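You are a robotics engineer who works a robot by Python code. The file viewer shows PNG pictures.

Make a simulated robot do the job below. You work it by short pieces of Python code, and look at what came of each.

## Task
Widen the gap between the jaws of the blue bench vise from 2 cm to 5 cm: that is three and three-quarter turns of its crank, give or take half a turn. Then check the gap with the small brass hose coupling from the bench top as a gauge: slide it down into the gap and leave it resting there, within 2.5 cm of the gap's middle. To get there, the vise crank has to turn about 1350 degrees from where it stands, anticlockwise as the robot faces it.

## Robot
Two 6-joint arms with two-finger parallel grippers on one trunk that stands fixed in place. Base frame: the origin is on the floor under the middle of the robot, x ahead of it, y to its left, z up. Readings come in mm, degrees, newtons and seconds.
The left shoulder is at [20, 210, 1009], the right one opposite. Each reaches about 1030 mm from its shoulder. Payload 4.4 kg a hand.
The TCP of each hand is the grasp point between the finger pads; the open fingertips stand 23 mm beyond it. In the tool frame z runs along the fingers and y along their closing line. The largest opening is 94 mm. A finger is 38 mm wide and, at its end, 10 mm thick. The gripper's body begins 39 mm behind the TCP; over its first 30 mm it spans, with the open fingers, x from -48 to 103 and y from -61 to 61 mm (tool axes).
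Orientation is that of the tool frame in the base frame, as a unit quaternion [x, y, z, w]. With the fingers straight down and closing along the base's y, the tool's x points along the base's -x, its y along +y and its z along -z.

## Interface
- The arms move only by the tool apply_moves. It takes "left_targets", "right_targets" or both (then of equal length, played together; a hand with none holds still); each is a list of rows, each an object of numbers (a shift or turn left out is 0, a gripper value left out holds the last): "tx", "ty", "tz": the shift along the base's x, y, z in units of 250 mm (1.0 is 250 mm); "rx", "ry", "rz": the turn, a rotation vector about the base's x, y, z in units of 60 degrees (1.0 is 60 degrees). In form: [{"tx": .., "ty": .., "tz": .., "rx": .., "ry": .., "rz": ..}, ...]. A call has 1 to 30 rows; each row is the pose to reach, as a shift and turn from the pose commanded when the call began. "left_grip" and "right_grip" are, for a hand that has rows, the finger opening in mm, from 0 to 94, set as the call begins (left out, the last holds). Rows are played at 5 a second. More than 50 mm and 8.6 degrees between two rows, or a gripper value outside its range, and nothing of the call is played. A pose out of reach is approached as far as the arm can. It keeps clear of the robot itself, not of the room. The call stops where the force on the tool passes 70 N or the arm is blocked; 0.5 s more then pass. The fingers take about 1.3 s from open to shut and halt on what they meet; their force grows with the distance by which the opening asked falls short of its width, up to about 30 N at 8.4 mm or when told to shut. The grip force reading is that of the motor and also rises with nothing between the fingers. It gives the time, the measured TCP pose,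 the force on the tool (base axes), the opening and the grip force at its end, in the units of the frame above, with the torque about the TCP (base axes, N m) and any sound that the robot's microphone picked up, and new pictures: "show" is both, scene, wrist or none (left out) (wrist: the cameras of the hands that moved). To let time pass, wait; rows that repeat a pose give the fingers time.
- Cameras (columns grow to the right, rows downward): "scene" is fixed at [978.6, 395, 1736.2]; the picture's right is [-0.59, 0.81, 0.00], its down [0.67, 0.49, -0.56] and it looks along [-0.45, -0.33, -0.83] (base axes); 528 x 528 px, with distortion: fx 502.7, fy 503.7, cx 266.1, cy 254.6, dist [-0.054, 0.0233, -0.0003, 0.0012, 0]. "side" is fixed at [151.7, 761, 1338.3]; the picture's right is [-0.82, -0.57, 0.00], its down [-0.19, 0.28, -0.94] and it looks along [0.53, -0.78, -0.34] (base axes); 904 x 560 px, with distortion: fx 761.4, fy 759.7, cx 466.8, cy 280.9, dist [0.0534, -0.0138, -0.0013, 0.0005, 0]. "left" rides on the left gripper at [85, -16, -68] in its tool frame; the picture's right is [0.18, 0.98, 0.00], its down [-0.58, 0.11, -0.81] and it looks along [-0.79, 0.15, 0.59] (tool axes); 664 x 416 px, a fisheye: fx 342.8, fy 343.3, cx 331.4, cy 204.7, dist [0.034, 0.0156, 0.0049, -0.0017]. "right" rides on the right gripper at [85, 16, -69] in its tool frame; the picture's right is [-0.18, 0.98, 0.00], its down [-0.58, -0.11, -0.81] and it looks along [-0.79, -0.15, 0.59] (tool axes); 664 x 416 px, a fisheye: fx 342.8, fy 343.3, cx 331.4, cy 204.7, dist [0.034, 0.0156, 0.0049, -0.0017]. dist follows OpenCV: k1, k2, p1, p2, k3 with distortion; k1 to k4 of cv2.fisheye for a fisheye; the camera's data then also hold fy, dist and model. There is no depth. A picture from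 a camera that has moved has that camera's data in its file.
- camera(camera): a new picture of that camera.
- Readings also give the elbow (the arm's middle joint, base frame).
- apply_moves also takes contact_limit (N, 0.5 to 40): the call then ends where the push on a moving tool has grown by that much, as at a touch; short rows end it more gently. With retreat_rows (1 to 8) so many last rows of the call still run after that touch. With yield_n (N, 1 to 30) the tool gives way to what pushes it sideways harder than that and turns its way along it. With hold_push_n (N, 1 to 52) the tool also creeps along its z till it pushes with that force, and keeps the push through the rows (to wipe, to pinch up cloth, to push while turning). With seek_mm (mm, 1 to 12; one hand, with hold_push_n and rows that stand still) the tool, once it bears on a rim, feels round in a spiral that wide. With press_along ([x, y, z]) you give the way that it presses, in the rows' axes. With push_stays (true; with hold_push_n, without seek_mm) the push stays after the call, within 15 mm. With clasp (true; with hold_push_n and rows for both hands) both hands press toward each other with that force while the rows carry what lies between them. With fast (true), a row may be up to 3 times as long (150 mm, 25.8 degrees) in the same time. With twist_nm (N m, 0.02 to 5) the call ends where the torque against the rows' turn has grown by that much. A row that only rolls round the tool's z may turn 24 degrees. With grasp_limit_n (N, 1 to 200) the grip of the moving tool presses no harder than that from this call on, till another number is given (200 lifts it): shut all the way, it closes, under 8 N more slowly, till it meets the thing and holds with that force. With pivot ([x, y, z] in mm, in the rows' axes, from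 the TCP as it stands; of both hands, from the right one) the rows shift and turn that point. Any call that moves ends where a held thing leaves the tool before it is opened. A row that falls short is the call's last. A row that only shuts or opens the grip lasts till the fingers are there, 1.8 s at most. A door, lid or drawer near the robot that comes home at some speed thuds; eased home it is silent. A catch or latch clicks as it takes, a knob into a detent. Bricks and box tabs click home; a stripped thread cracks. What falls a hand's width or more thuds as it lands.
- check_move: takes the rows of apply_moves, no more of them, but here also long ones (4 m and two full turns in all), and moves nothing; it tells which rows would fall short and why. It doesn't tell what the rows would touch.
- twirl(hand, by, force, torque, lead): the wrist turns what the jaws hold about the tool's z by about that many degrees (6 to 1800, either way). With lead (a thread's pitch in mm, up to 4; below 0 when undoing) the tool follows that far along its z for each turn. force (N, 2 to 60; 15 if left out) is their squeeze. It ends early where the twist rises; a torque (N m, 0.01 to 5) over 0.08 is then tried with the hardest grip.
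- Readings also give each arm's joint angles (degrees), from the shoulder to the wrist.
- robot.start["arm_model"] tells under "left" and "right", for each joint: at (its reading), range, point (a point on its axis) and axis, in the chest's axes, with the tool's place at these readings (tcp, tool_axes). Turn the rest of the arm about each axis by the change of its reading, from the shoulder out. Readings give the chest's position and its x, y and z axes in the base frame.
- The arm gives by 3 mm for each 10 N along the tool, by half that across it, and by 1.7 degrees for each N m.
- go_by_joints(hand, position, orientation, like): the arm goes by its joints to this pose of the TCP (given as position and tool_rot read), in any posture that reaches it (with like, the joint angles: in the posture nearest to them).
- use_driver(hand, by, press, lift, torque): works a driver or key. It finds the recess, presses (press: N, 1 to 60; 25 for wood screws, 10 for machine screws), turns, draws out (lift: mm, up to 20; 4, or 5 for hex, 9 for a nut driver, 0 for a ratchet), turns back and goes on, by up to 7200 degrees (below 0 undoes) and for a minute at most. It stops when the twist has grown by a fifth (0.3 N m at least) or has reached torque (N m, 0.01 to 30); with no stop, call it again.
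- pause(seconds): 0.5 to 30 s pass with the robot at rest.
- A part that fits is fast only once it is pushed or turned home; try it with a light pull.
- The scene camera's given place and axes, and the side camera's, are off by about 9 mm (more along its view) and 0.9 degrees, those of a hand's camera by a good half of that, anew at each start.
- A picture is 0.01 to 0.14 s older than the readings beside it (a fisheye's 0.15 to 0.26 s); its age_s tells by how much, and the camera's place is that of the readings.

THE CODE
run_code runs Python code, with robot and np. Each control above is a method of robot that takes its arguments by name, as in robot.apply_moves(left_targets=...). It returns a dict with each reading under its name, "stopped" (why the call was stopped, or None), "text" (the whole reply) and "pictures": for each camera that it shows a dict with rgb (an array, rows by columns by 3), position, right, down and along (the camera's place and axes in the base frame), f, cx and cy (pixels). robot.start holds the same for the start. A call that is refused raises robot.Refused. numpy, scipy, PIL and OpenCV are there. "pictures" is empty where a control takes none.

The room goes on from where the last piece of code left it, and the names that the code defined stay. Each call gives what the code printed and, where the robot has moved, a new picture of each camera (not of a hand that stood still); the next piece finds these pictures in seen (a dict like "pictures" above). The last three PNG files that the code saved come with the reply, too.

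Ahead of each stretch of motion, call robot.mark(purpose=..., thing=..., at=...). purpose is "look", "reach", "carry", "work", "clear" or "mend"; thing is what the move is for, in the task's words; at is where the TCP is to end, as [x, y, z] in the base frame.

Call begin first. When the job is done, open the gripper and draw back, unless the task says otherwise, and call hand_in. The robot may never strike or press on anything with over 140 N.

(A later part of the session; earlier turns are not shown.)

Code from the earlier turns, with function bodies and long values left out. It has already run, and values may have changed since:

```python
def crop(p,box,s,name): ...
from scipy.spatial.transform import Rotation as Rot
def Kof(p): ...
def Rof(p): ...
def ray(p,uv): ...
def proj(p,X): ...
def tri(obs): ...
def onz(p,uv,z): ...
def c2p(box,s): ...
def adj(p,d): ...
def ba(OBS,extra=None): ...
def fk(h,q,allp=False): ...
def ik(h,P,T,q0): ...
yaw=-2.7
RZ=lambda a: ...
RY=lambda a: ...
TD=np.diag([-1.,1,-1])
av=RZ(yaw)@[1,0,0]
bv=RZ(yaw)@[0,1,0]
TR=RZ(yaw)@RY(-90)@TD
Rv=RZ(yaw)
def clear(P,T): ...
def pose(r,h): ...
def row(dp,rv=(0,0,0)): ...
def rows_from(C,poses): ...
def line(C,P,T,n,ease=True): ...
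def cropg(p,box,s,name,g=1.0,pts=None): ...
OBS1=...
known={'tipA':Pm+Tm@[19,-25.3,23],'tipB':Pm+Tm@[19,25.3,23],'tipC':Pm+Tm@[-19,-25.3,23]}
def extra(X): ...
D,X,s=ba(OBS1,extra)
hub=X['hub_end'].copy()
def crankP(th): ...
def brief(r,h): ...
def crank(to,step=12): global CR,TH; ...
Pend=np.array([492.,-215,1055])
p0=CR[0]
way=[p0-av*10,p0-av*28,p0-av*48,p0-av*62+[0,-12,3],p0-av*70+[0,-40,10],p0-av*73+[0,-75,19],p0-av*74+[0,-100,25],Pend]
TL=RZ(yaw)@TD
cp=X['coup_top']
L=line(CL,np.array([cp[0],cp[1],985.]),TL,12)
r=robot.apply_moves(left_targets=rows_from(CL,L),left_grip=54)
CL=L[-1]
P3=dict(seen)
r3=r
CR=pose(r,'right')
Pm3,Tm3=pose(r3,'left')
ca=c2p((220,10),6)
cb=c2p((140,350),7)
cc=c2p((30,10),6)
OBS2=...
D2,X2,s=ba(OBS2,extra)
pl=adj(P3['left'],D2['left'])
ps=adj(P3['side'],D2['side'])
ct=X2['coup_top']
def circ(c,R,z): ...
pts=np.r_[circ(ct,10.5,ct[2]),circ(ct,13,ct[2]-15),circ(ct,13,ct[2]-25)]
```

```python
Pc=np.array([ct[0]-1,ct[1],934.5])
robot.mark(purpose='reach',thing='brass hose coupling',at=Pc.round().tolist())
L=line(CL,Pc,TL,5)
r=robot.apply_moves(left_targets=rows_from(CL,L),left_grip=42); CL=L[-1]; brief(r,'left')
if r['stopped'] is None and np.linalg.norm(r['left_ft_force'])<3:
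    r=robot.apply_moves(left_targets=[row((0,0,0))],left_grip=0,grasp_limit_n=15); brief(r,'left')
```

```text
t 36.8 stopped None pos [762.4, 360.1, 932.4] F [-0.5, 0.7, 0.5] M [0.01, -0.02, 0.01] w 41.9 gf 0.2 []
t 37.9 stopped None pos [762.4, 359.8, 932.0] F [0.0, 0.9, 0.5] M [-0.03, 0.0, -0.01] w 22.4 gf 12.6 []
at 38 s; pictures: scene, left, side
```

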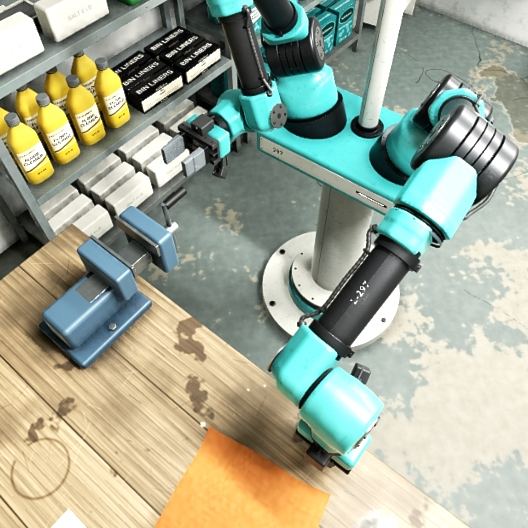

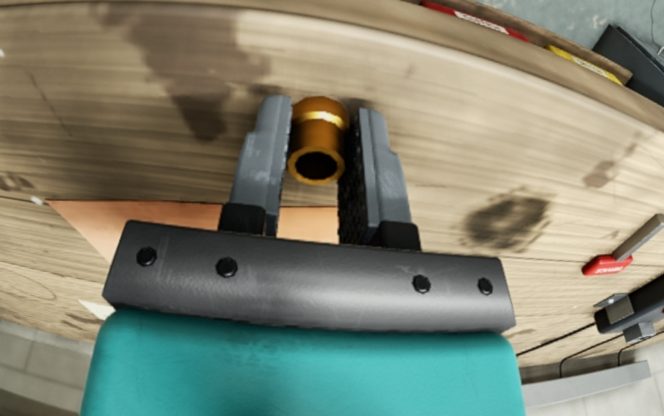

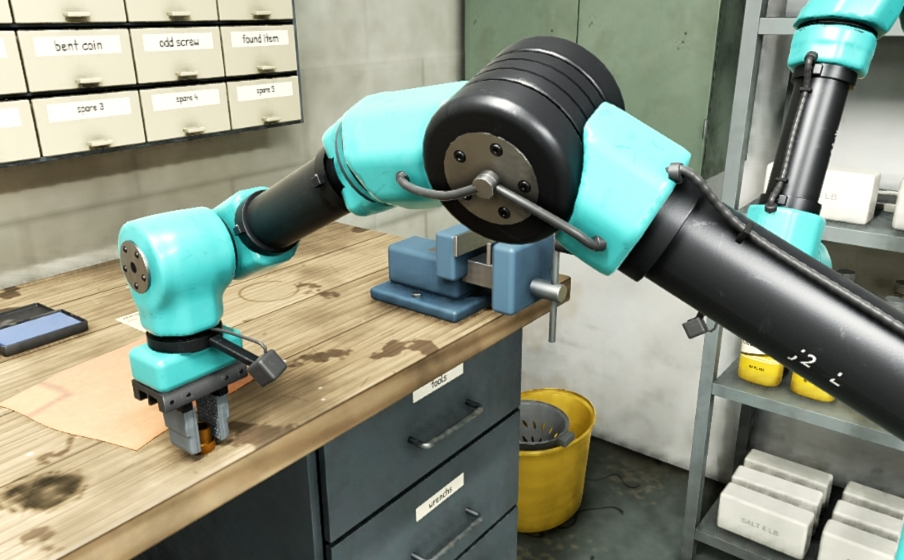

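```python
a=robot.camera(camera='left'); b=robot.camera(camera='side'); print(a['text'])
P4={'left':a['pictures']['left'],'side':b['pictures']['side']}
cropg(P4['left'],(240,80,410,210),7,'a.png',.6)
cropg(P4['side'],(160,395,245,470),12,'b.png',.7)
gapc=hub+82.3*av+0.3*bv
print(gapc)
q=np.array(r['left_joint angles'])
for P in ([750,300,1050],[720,100,1085],[gapc[0],gapc[1],1085],[gapc[0],gapc[1],1016]):
    q,e=ik('left',np.array(P,float),TL,q); print(P,q.round(),e,np.array(fk('left',q,True)[2][3:]).round().tolist())
print(np.array(fk('right',r['right_joint angles'],True)[2]).round())
```

```text
taken
[ 704.2  -111.63  959.39]
[750, 300, 1050] [ -4.  45.   0.  66. -21.  72.   9.] 8.036535501067835e-14 [[376.0, 288.0, 1304.0], [501.0, 278.0, 1304.0], [750.0, 300.0, 1227.0], [750.0, 300.0, 1157.0]]
[720, 100, 1085] [-20.  45.   0.  70. -20.  73.  25.] 3.75580297574401e-12 [[357.0, 194.0, 1335.0], [474.0, 149.0, 1337.0], [720.0, 100.0, 1262.0], [720.0, 100.0, 1192.0]]
[np.float64(704.1967057062236), np.float64(-111.62676172438712), 1085] [-34.  58.   0.  54. -17.  80.  37.] 2.382780298779774e-11 [[364.0, 59.0, 1290.0], [468.0, -10.0, 1307.0], [704.0, -112.0, 1262.0], [704.0, -112.0, 1192.0]]
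[np.float64(704.1967057062236), np.float64(-111.62676172438712), 1016] [-33.  60.   0.  62. -18.  71.  38.] 3.6942841439720554e-13 [[375.0, 61.0, 1278.0], [478.0, -10.0, 1276.0], [704.0, -112.0, 1193.0], [704.0, -112.0, 1123.0]]
[[  19. -149.  842.]
 [  19. -210. 1010.]
 [  85. -223. 1133.]
 [ 271. -232. 1405.]
 [ 312. -174. 1301.]
 [ 317. -150. 1041.]
 [ 387. -154. 1041.]]
at 38 s; pictures: a.png, b.png
```

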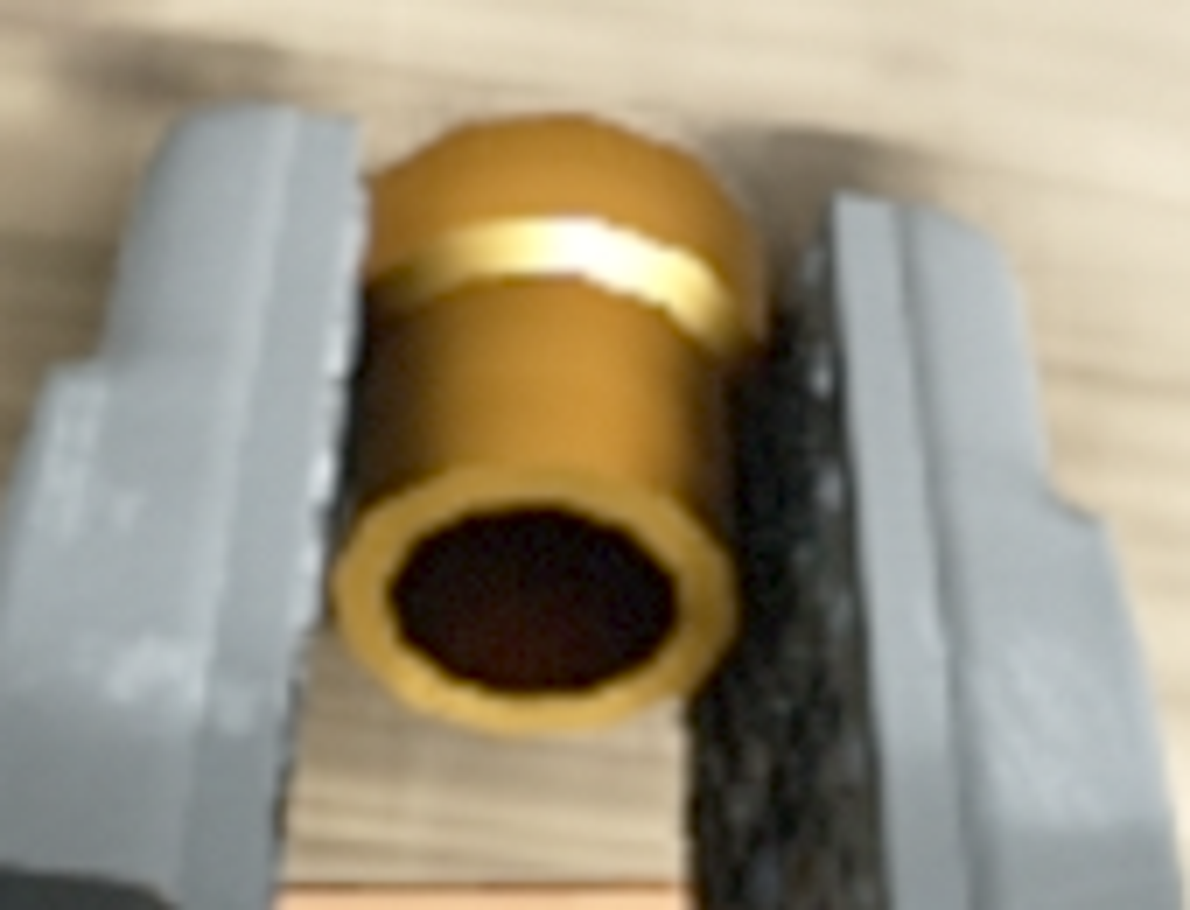

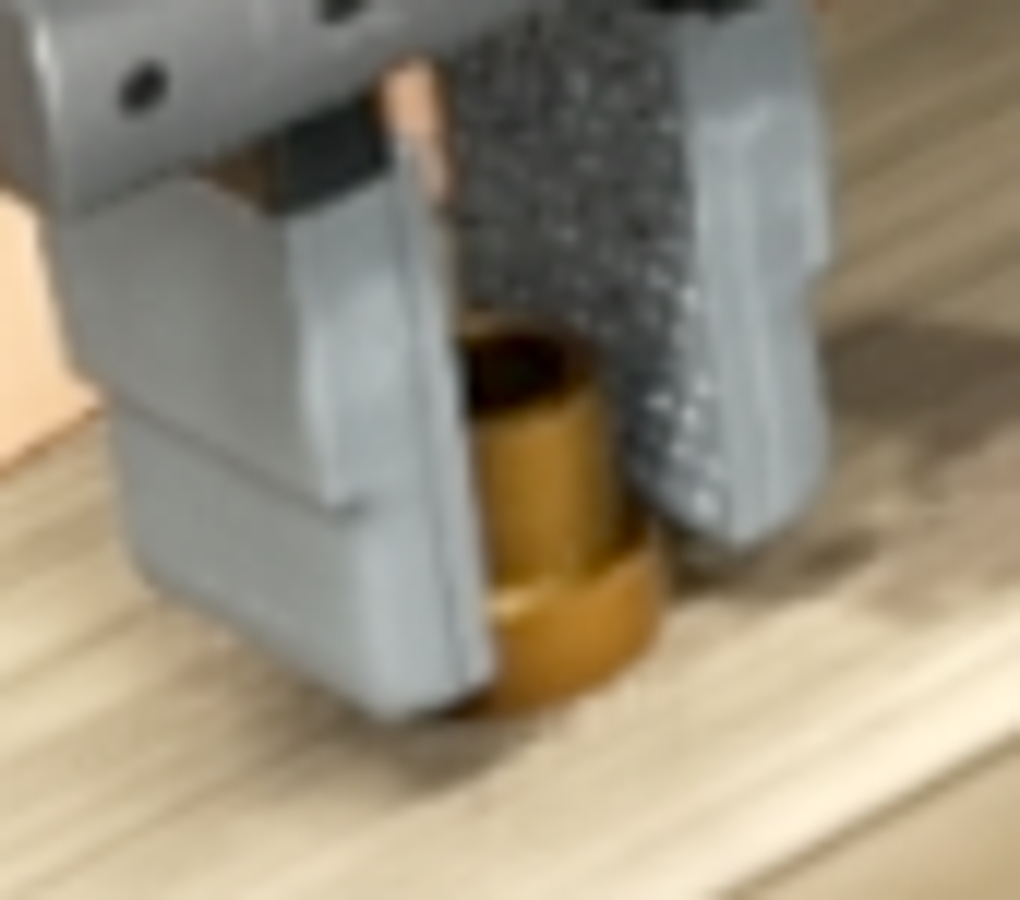

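```python
robot.mark(purpose='carry',thing='brass hose coupling',at=[704,-112,1016])
L=[(CL[0]+np.array([0,y,z]),TL) for y,z in((0,2),(0,6),(0,13),(-1,23),(-3,35))]
r=robot.apply_moves(left_targets=rows_from(CL,L)); CL=L[-1]; brief(r,'left')
a=robot.camera(camera='left'); b=robot.camera(camera='side')
cropg(a['pictures']['left'],(240,80,410,210),7,'a.png',.6)
cropg(b['pictures']['side'],(160,365,245,440),12,'b.png',.7)
```

```text
t 39.3 stopped None pos [761.0, 357.8, 968.5] F [0.6, -0.1, -0.3] M [0.02, 0.01, 0.0] w 21.5 gf 13.0 []
at 39 s; pictures: scene, left, side, a.png, b.png
```

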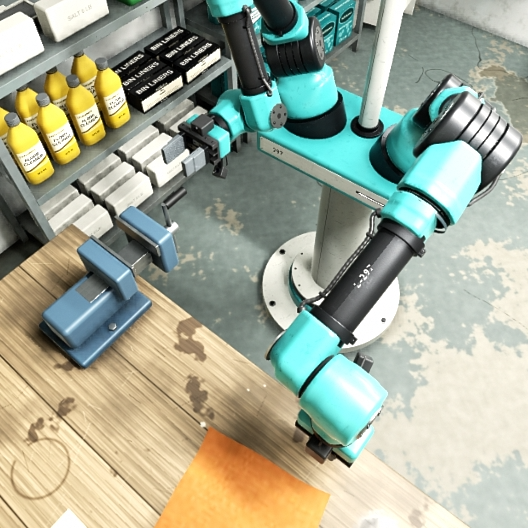

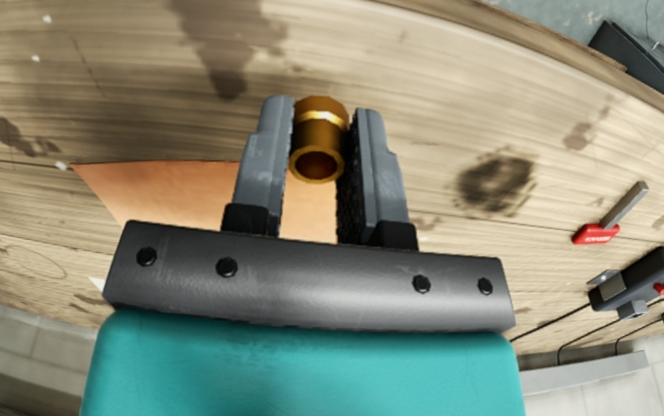

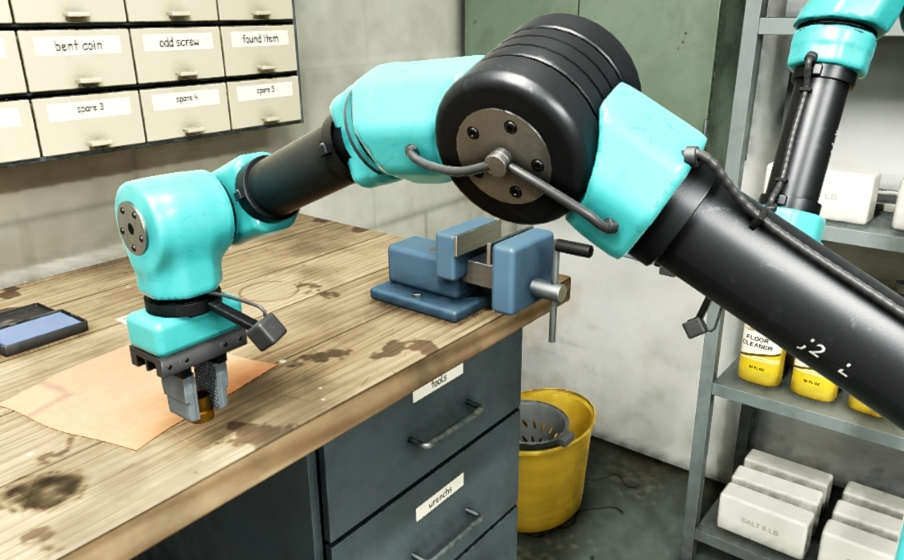

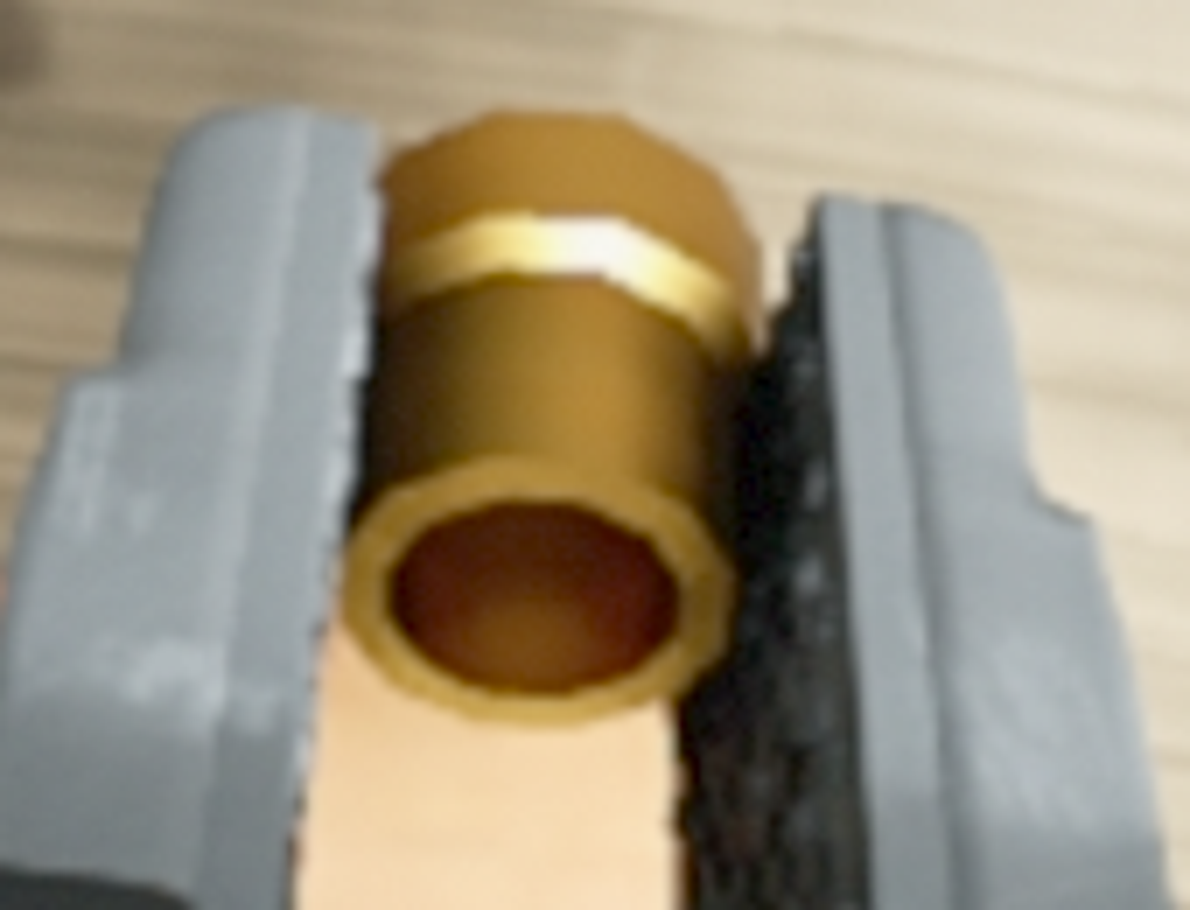

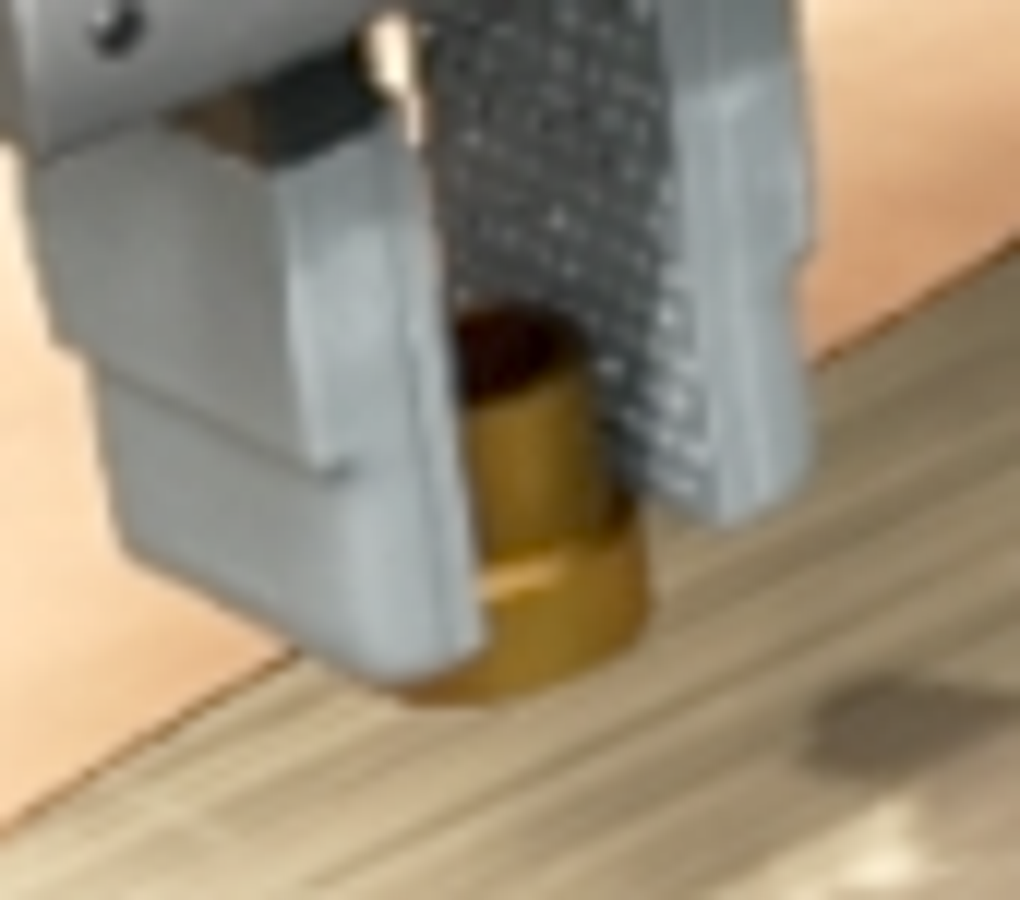

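```python
Ph=np.array([gapc[0],gapc[1]+0.5,1078.])
B=[CL[0],CL[0]+[-3,-40,140],Ph+[10,140,35],Ph]
n=20; L=[]
for i in range(1,n+1):
    s=i/n; s=0.45*s+0.55*(3*s*s-2*s**3)
    L.append(((1-s)**3*B[0]+3*s*(1-s)**2*B[1]+3*s*s*(1-s)*B[2]+s**3*B[3],TL))
print(np.array([l[0] for l in L]).round().tolist())
ck=robot.check_move(left_targets=rows_from(CL,L))['text']; print(ck)
if 'every row' in ck:
    r=robot.apply_moves(left_targets=rows_from(CL,L)); CL=L[-1]; brief(r,'left'); print(r['left_tool_rot'])
    a=robot.camera(camera='left')['pictures']['left']; b=robot.camera(camera='side')['pictures']['side']
    Pm5,Tm5=pose(r,'left')
    pts=[X2['fix_p'],X2['fix_m'],X2['mov_p']-30*av,X2['mov_m']-30*av,[gapc[0],gapc[1],984]]+[np.r_[(Pm5+Tm5@[x,y,23])[:2],1029] for x in(-19,19) for y in(-21,21)]
    cropg(a,(120,0,540,230),3,'a.png',.7,proj(adj(a,D2['left']),pts))
    cropg(b,(420,150,580,300),6,'b.png',.7,proj(adj(b,D2['side']),pts))
```

```text
[[761.0, 353.0, 980.0], [760.0, 347.0, 993.0], [759.0, 338.0, 1008.0], [758.0, 324.0, 1023.0], [755.0, 307.0, 1037.0], [752.0, 285.0, 1051.0], [749.0, 259.0, 1064.0], [745.0, 229.0, 1074.0], [740.0, 196.0, 1083.0], [735.0, 160.0, 1089.0], [731.0, 124.0, 1094.0], [726.0, 87.0, 1096.0], [721.0, 51.0, 1097.0], [717.0, 18.0, 1096.0], [714.0, -13.0, 1094.0], [711.0, -41.0, 1091.0], [708.0, -65.0, 1087.0], [706.0, -84.0, 1084.0], [705.0, -100.0, 1081.0], [704.0, -111.0, 1078.0]]
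every row is in reach
t 43.8 stopped None pos [703.5, -112.5, 1077.2] F [0.3, 1.3, -0.4] M [0.0, -0.01, 0.0] w 21.5 gf 13.3 []
[0.023, 1.0, -0.002, 0.002]
at 44 s; pictures: scene, left, side, a.png, b.png
```

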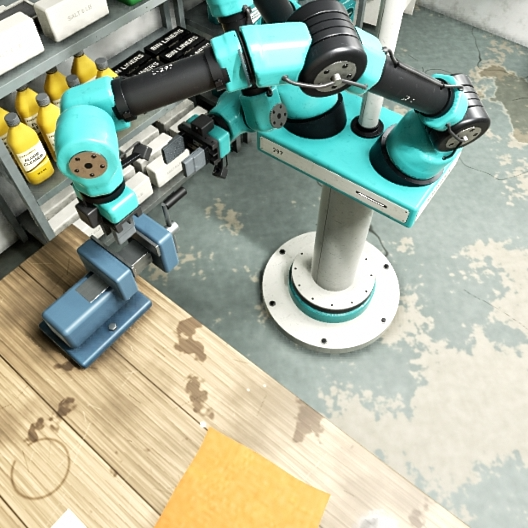

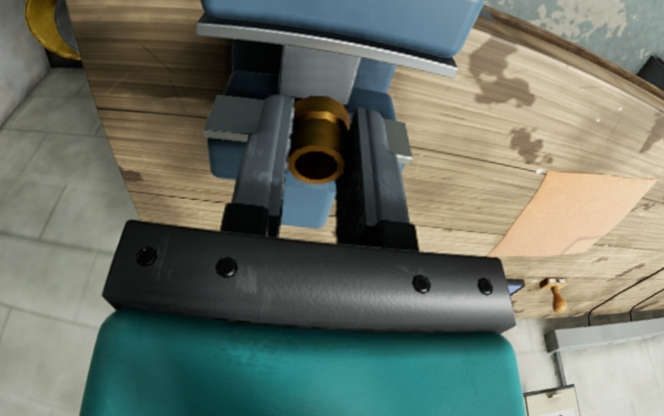

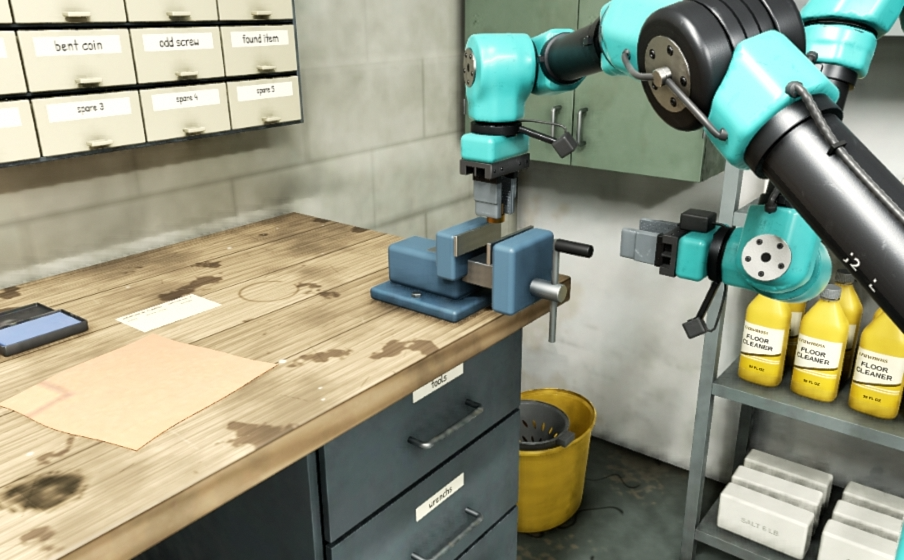

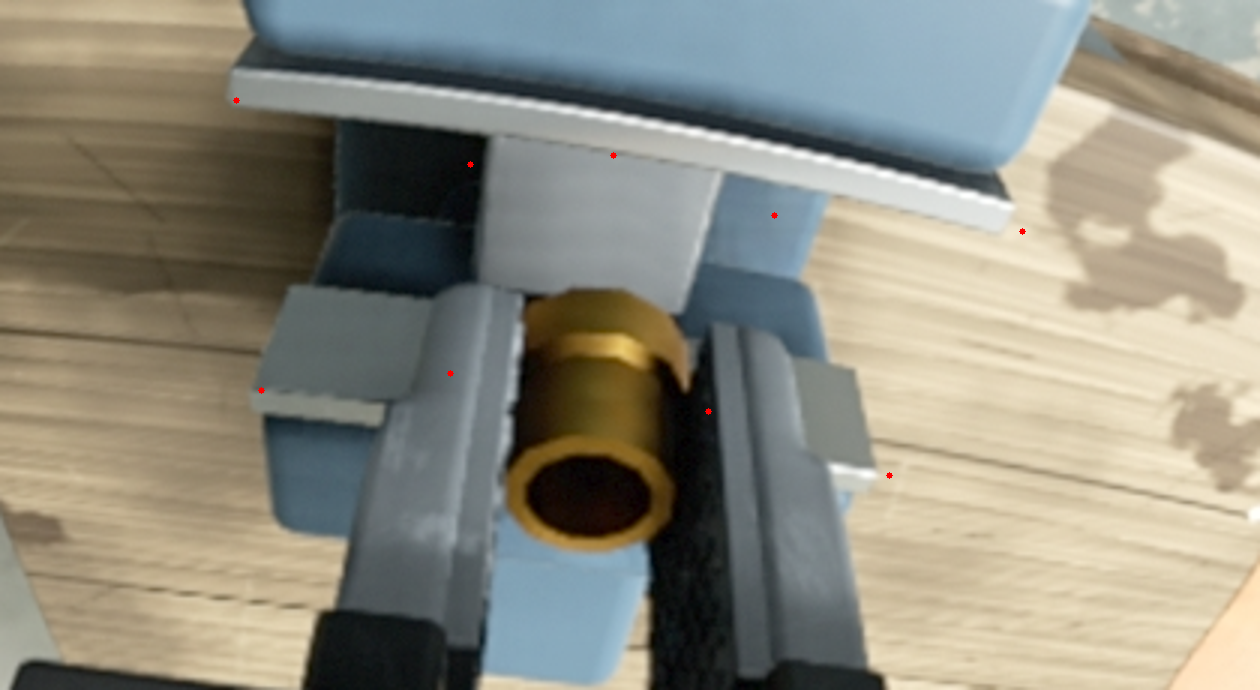

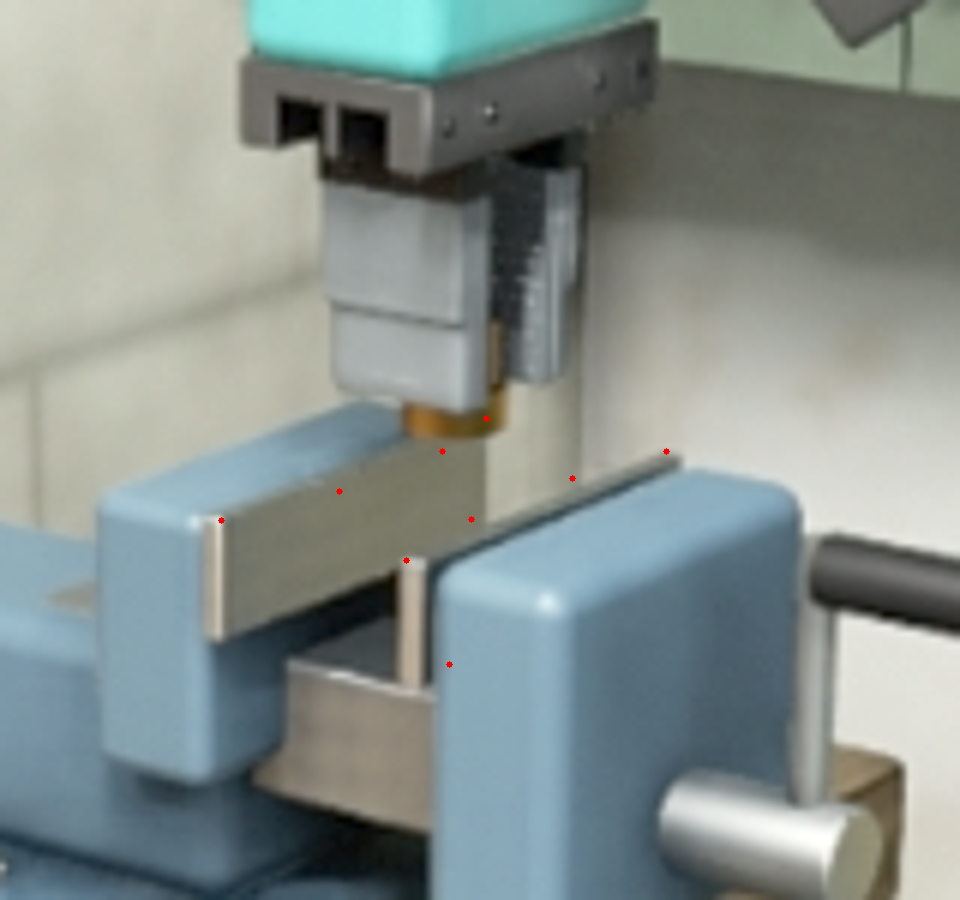

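```python
c5=c2p((120,0),3); pl5=adj(a,D2['left'])
for nm,uv in (('mov_m',(228,103)),('mov_p',(1003,232)),('fix_m',(251,392)),('fix_p',(876,468))):
    print(nm,((onz(pl5,c5(*uv),1029)-Pm5)@Rv).round(1))
for nm,uv in (('slide_m',(487,140)),('slide_p',(720,175))):
    print(nm,((onz(pl5,c5(*uv),984)-Pm5)@Rv).round(1))
robot.mark(purpose='carry',thing='brass hose coupling',at=[704,-112,1016])
zs=list(np.arange(1073,1022,-5.))+list(np.arange(1021,1009,-1.25))
L=[(np.array([CL[0][0],CL[0][1]-1,z]),TL) for z in zs]
r=robot.apply_moves(left_targets=rows_from(CL,L),contact_limit=3); brief(r,'left'); print(r['text'])
```

```text
mov_m [-24.4 -54.4 -48.2]
mov_p [-24.9  53.6 -48.2]
fix_m [ 28.2 -54.2 -48.2]
fix_p [ 25.6  52.8 -48.2]
slide_m [  1.5 -22.  -93.2]
slide_p [  0.7  20.6 -93.2]
t 47.5 stopped stopped in row 16 (left hand): the force on the tool changed by as much as was asked; the commanded pose now lies on the row's line, as far along as the tool got pos [704.2, -111.6, 1018.9] F [-0.1, -1.0, -0.3] M [0.01, 0.01, -0.01] w 21.5 gf 13.6 []
t: 47.5
left_position: [704.2, -111.6, 1018.9]
left_tool_rot: [0.023, 1.0, -0.002, 0.002]
left_ft_force: [-0.1, -1.0, -0.3]
left_wrist_torque: [0.01, 0.01, -0.01]
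left_grip_width: 21.5
left_grip_force: 13.6
left_joint angles: [-33.1, 59.3, 0.0, 61.7, -17.6, 70.7, 38.0]
left_elbow: [374.5, 63.5, 1282.7]
right_position: [495.0, -158.6, 1040.9]
right_tool_rot: [0.015, 0.705, -0.017, 0.709]
right_ft_force: [0.5, 0.1, 0.7]
right_wrist_torque: [0.04, 0.02, -0.02]
right_grip_width: 43.7
right_grip_force: 0.2
right_joint angles: [-24.5, 31.2, 0.0, 146.8, 26.9, -89.4, -21.1]
right_elbow: [270.6, -230.7, 1403.3]
left joints allow a turn about the tool's z of: [210.0, -130.0]
chest position: [-1.1, -0.4, 1009.6]
chest axes: [[1.0, 0.0, 0.0], [0.0, 1.0, 0.0], [0.0, 0.0, 1.0]]
stopped in row 16 (left hand): the force on the tool changed by as much as was asked; the commanded pose now lies on the row's line, as far along as the tool got
at 47 s; pictures: scene, left, side
```

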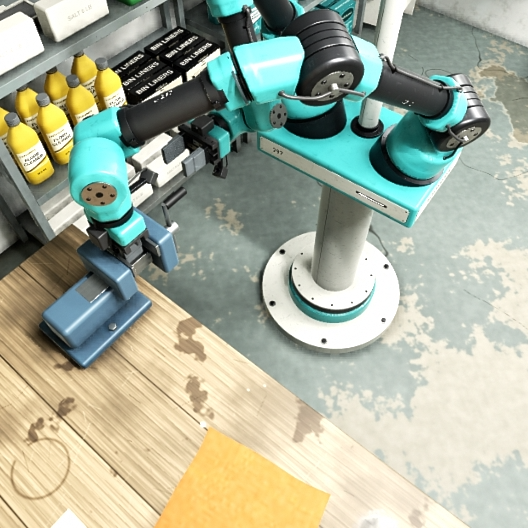

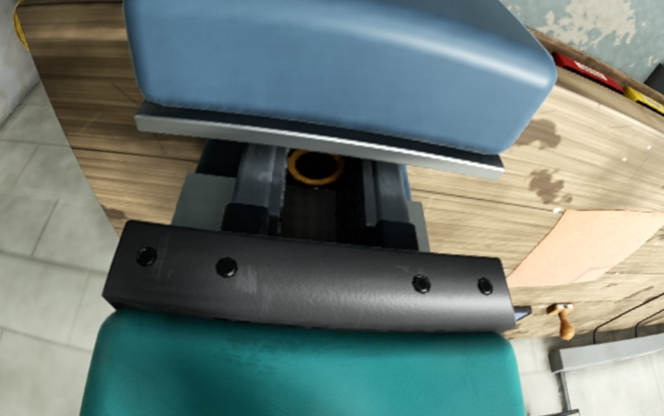

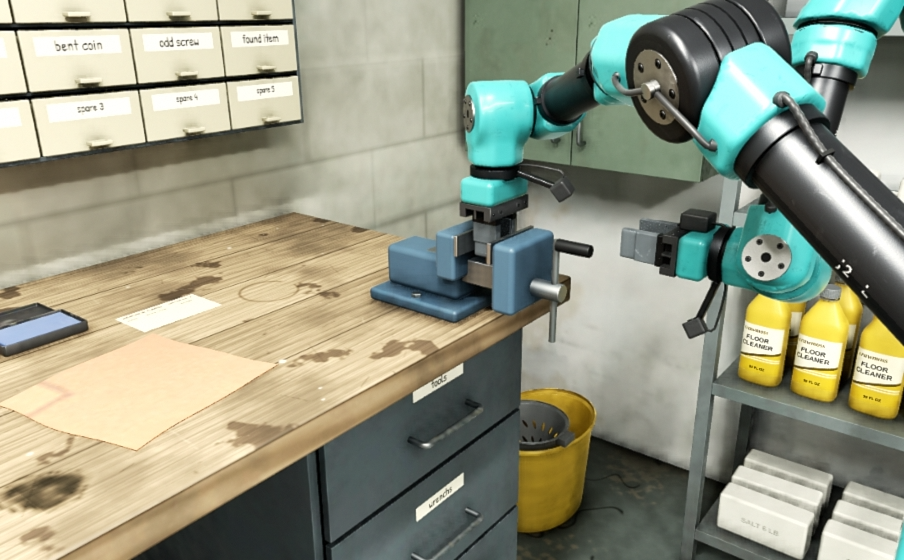

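```python
cropg(seen['side'],(445,205,525,295),11,'a.png',.55)
cropg(seen['scene'],(100,225,165,285),14,'b.png',.55)
```

```text
at 47 s; pictures: a.png, b.png
```

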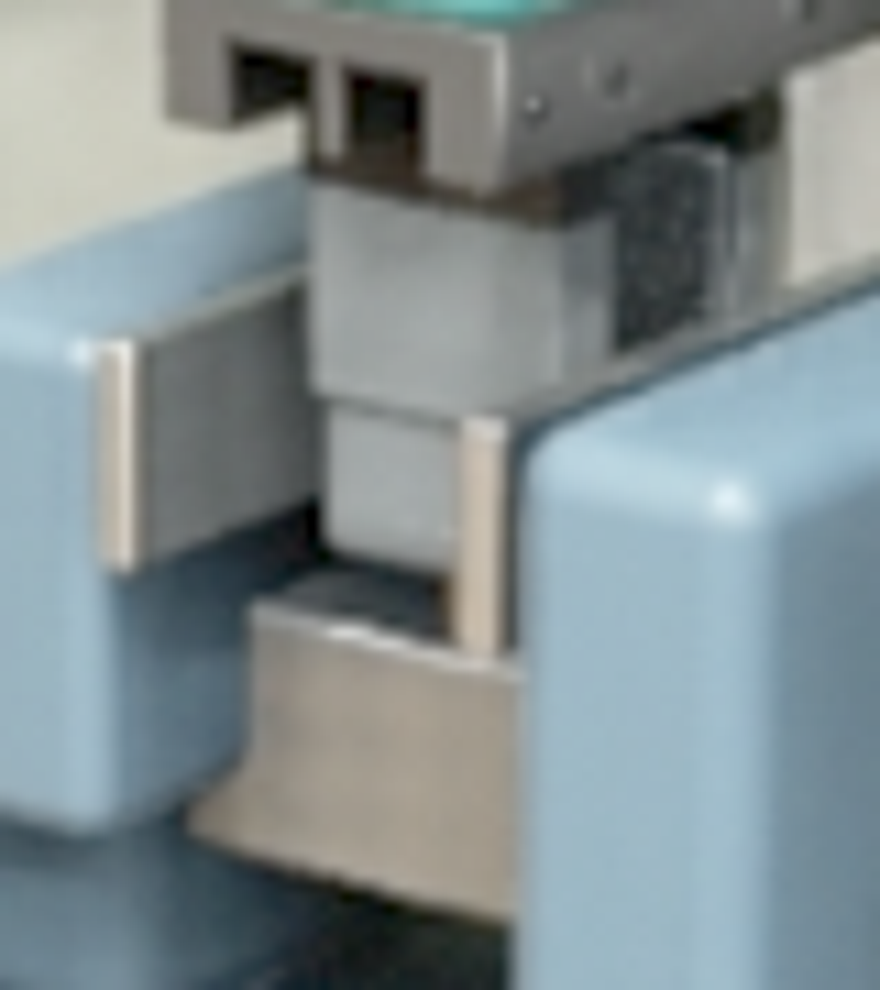

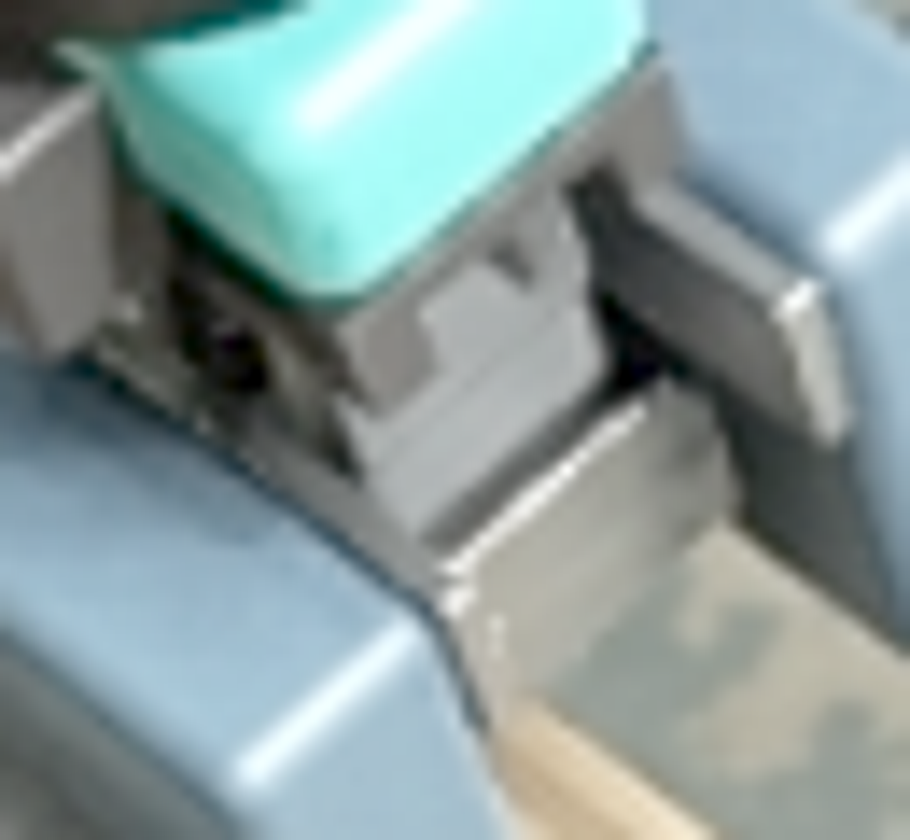

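```python
r=robot.apply_moves(left_targets=[row((0,0,-1)),row((0,0,-1.8))]); brief(r,'left')
CL=(pose(r,'left')[0],TL)
Pout=CL[0]+[-15,50,150]
robot.mark(purpose='clear',thing='brass hose coupling',at=Pout.round().tolist())
r=robot.apply_moves(left_targets=[row((0,0,0))],left_grip=46); brief(r,'left')
L=[(CL[0]+np.array(d),TL) for d in([0,0,6],[0,0,18],[0,0,35],[0,0,55],[-1,3,78],[-4,12,102],[-8,26,124],[-13,42,141],[-15,50,150])]
r=robot.apply_moves(left_targets=rows_from(CL,L)); CL=L[-1]; brief(r,'left')
PF={k:robot.camera(camera=k)['pictures'][k] for k in('scene','side','left')}
pts=[X2['fix_p'],X2['fix_m'],X2['mov_p']-30*av,X2['mov_m']-30*av,[gapc[0],gapc[1],1009.5]]
cropg(PF['scene'],(70,180,200,305),8,'a.png',.7,proj(adj(PF['scene'],D2['scene']),pts))
cropg(PF['side'],(420,205,600,350),6,'b.png',.7,proj(adj(PF['side'],D2['side']),pts))
```

```text
t 48.1 stopped None pos [704.2, -111.6, 1018.9] F [0.1, -0.3, 5.9] M [0.0, 0.06, 0.0] w 21.5 gf 14.3 []
t 49.3 stopped None pos [704.1, -111.6, 1018.8] F [0.3, 0.6, -0.2] M [-0.02, 0.01, 0.03] w 45.5 gf 0.1 []
t 51.5 stopped None pos [689.0, -61.7, 1165.4] F [-0.6, 0.5, 1.1] M [0.0, -0.03, 0.01] w 45.5 gf 0.1 []
at 52 s; pictures: scene, left, side, a.png, b.png
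```

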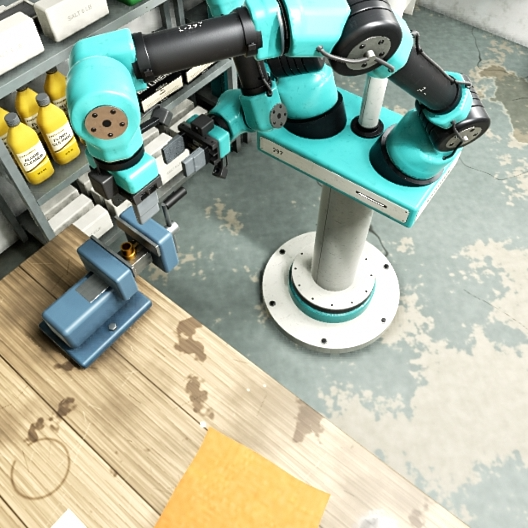

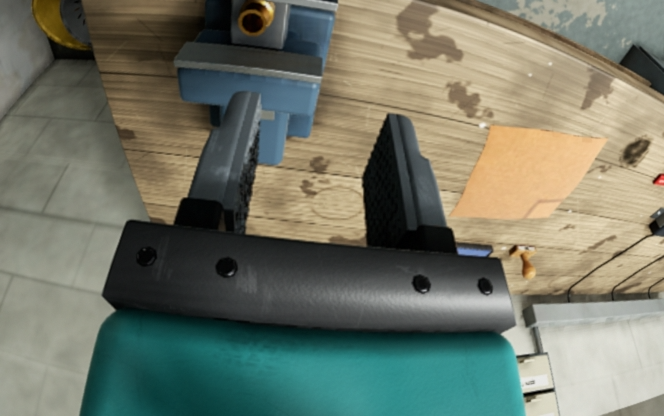

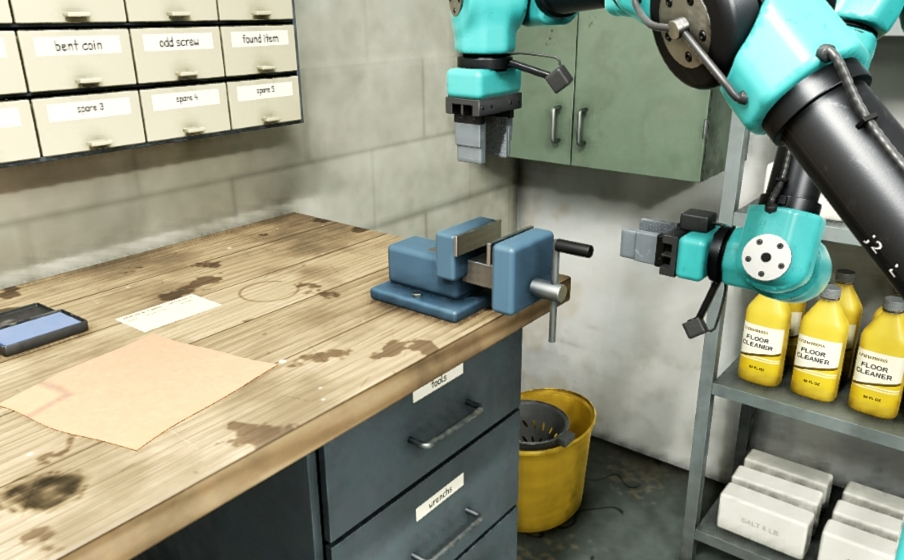

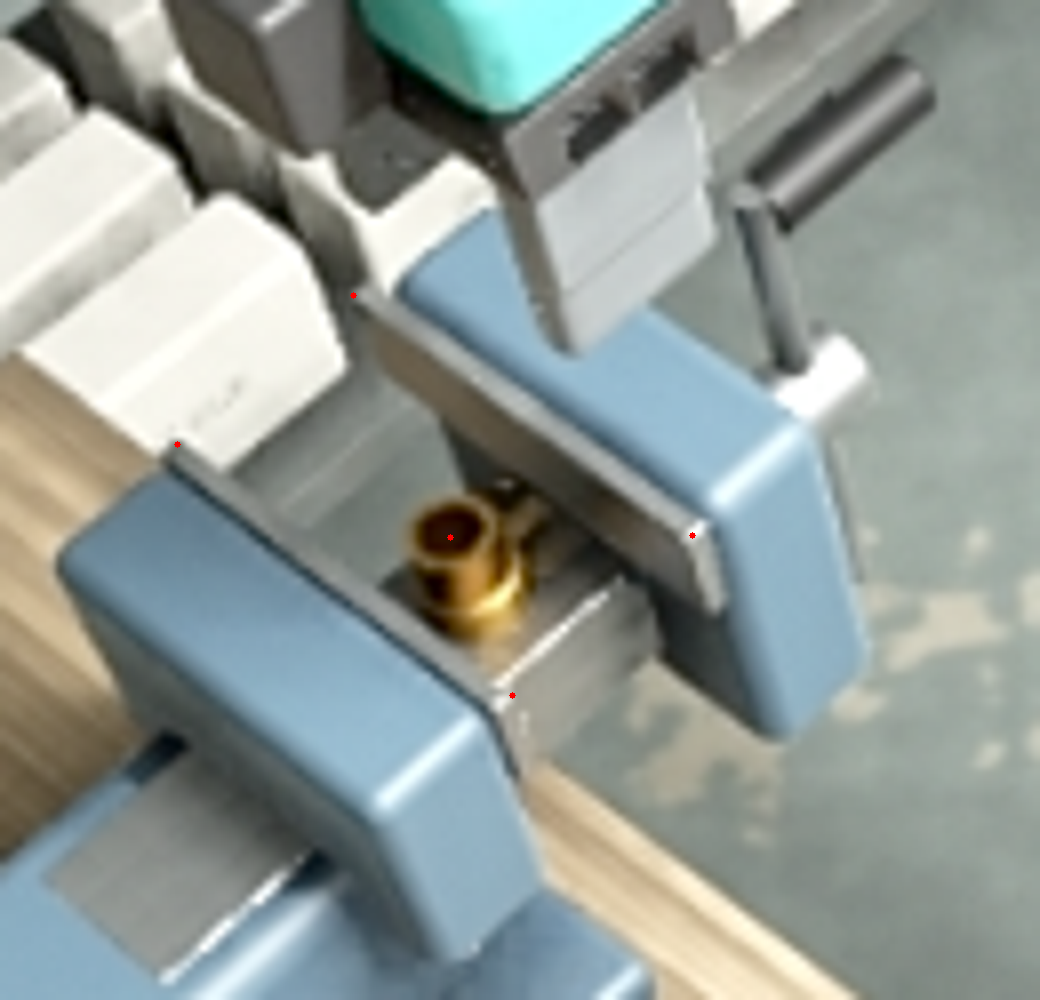

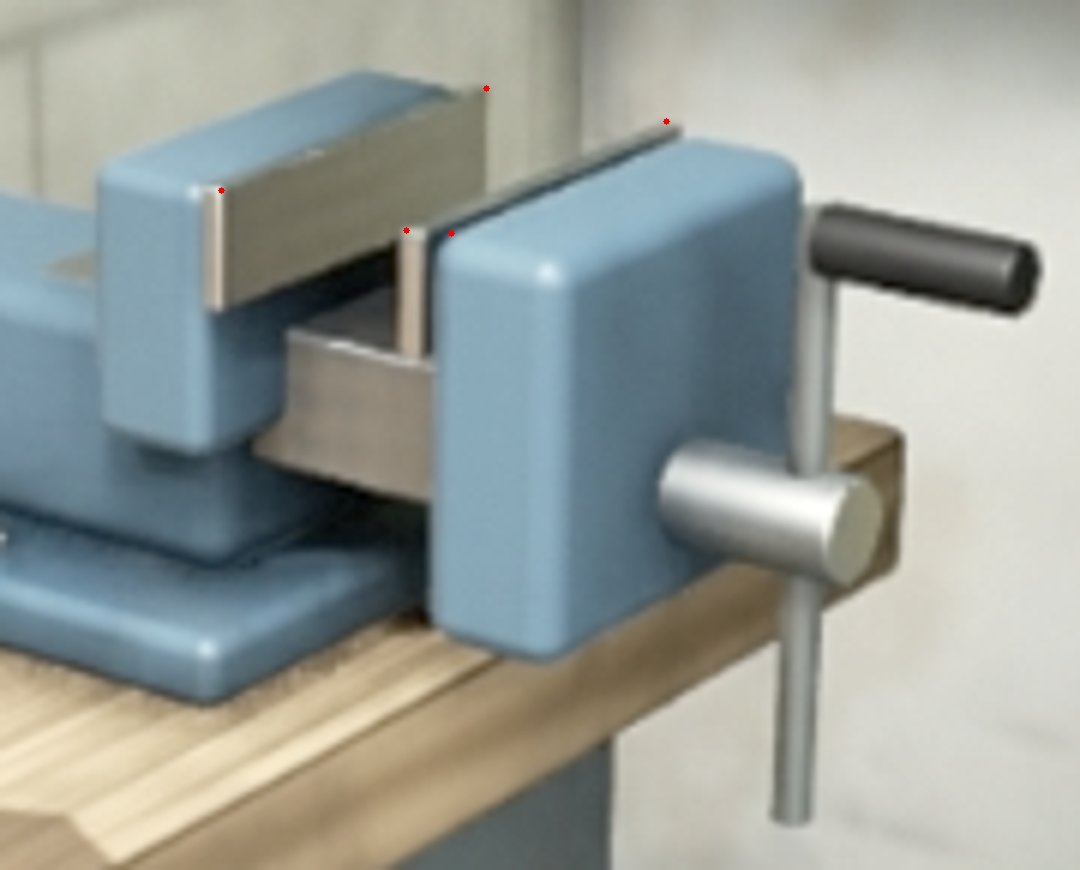

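Request:
hand_in()

```text
Handed in.
```

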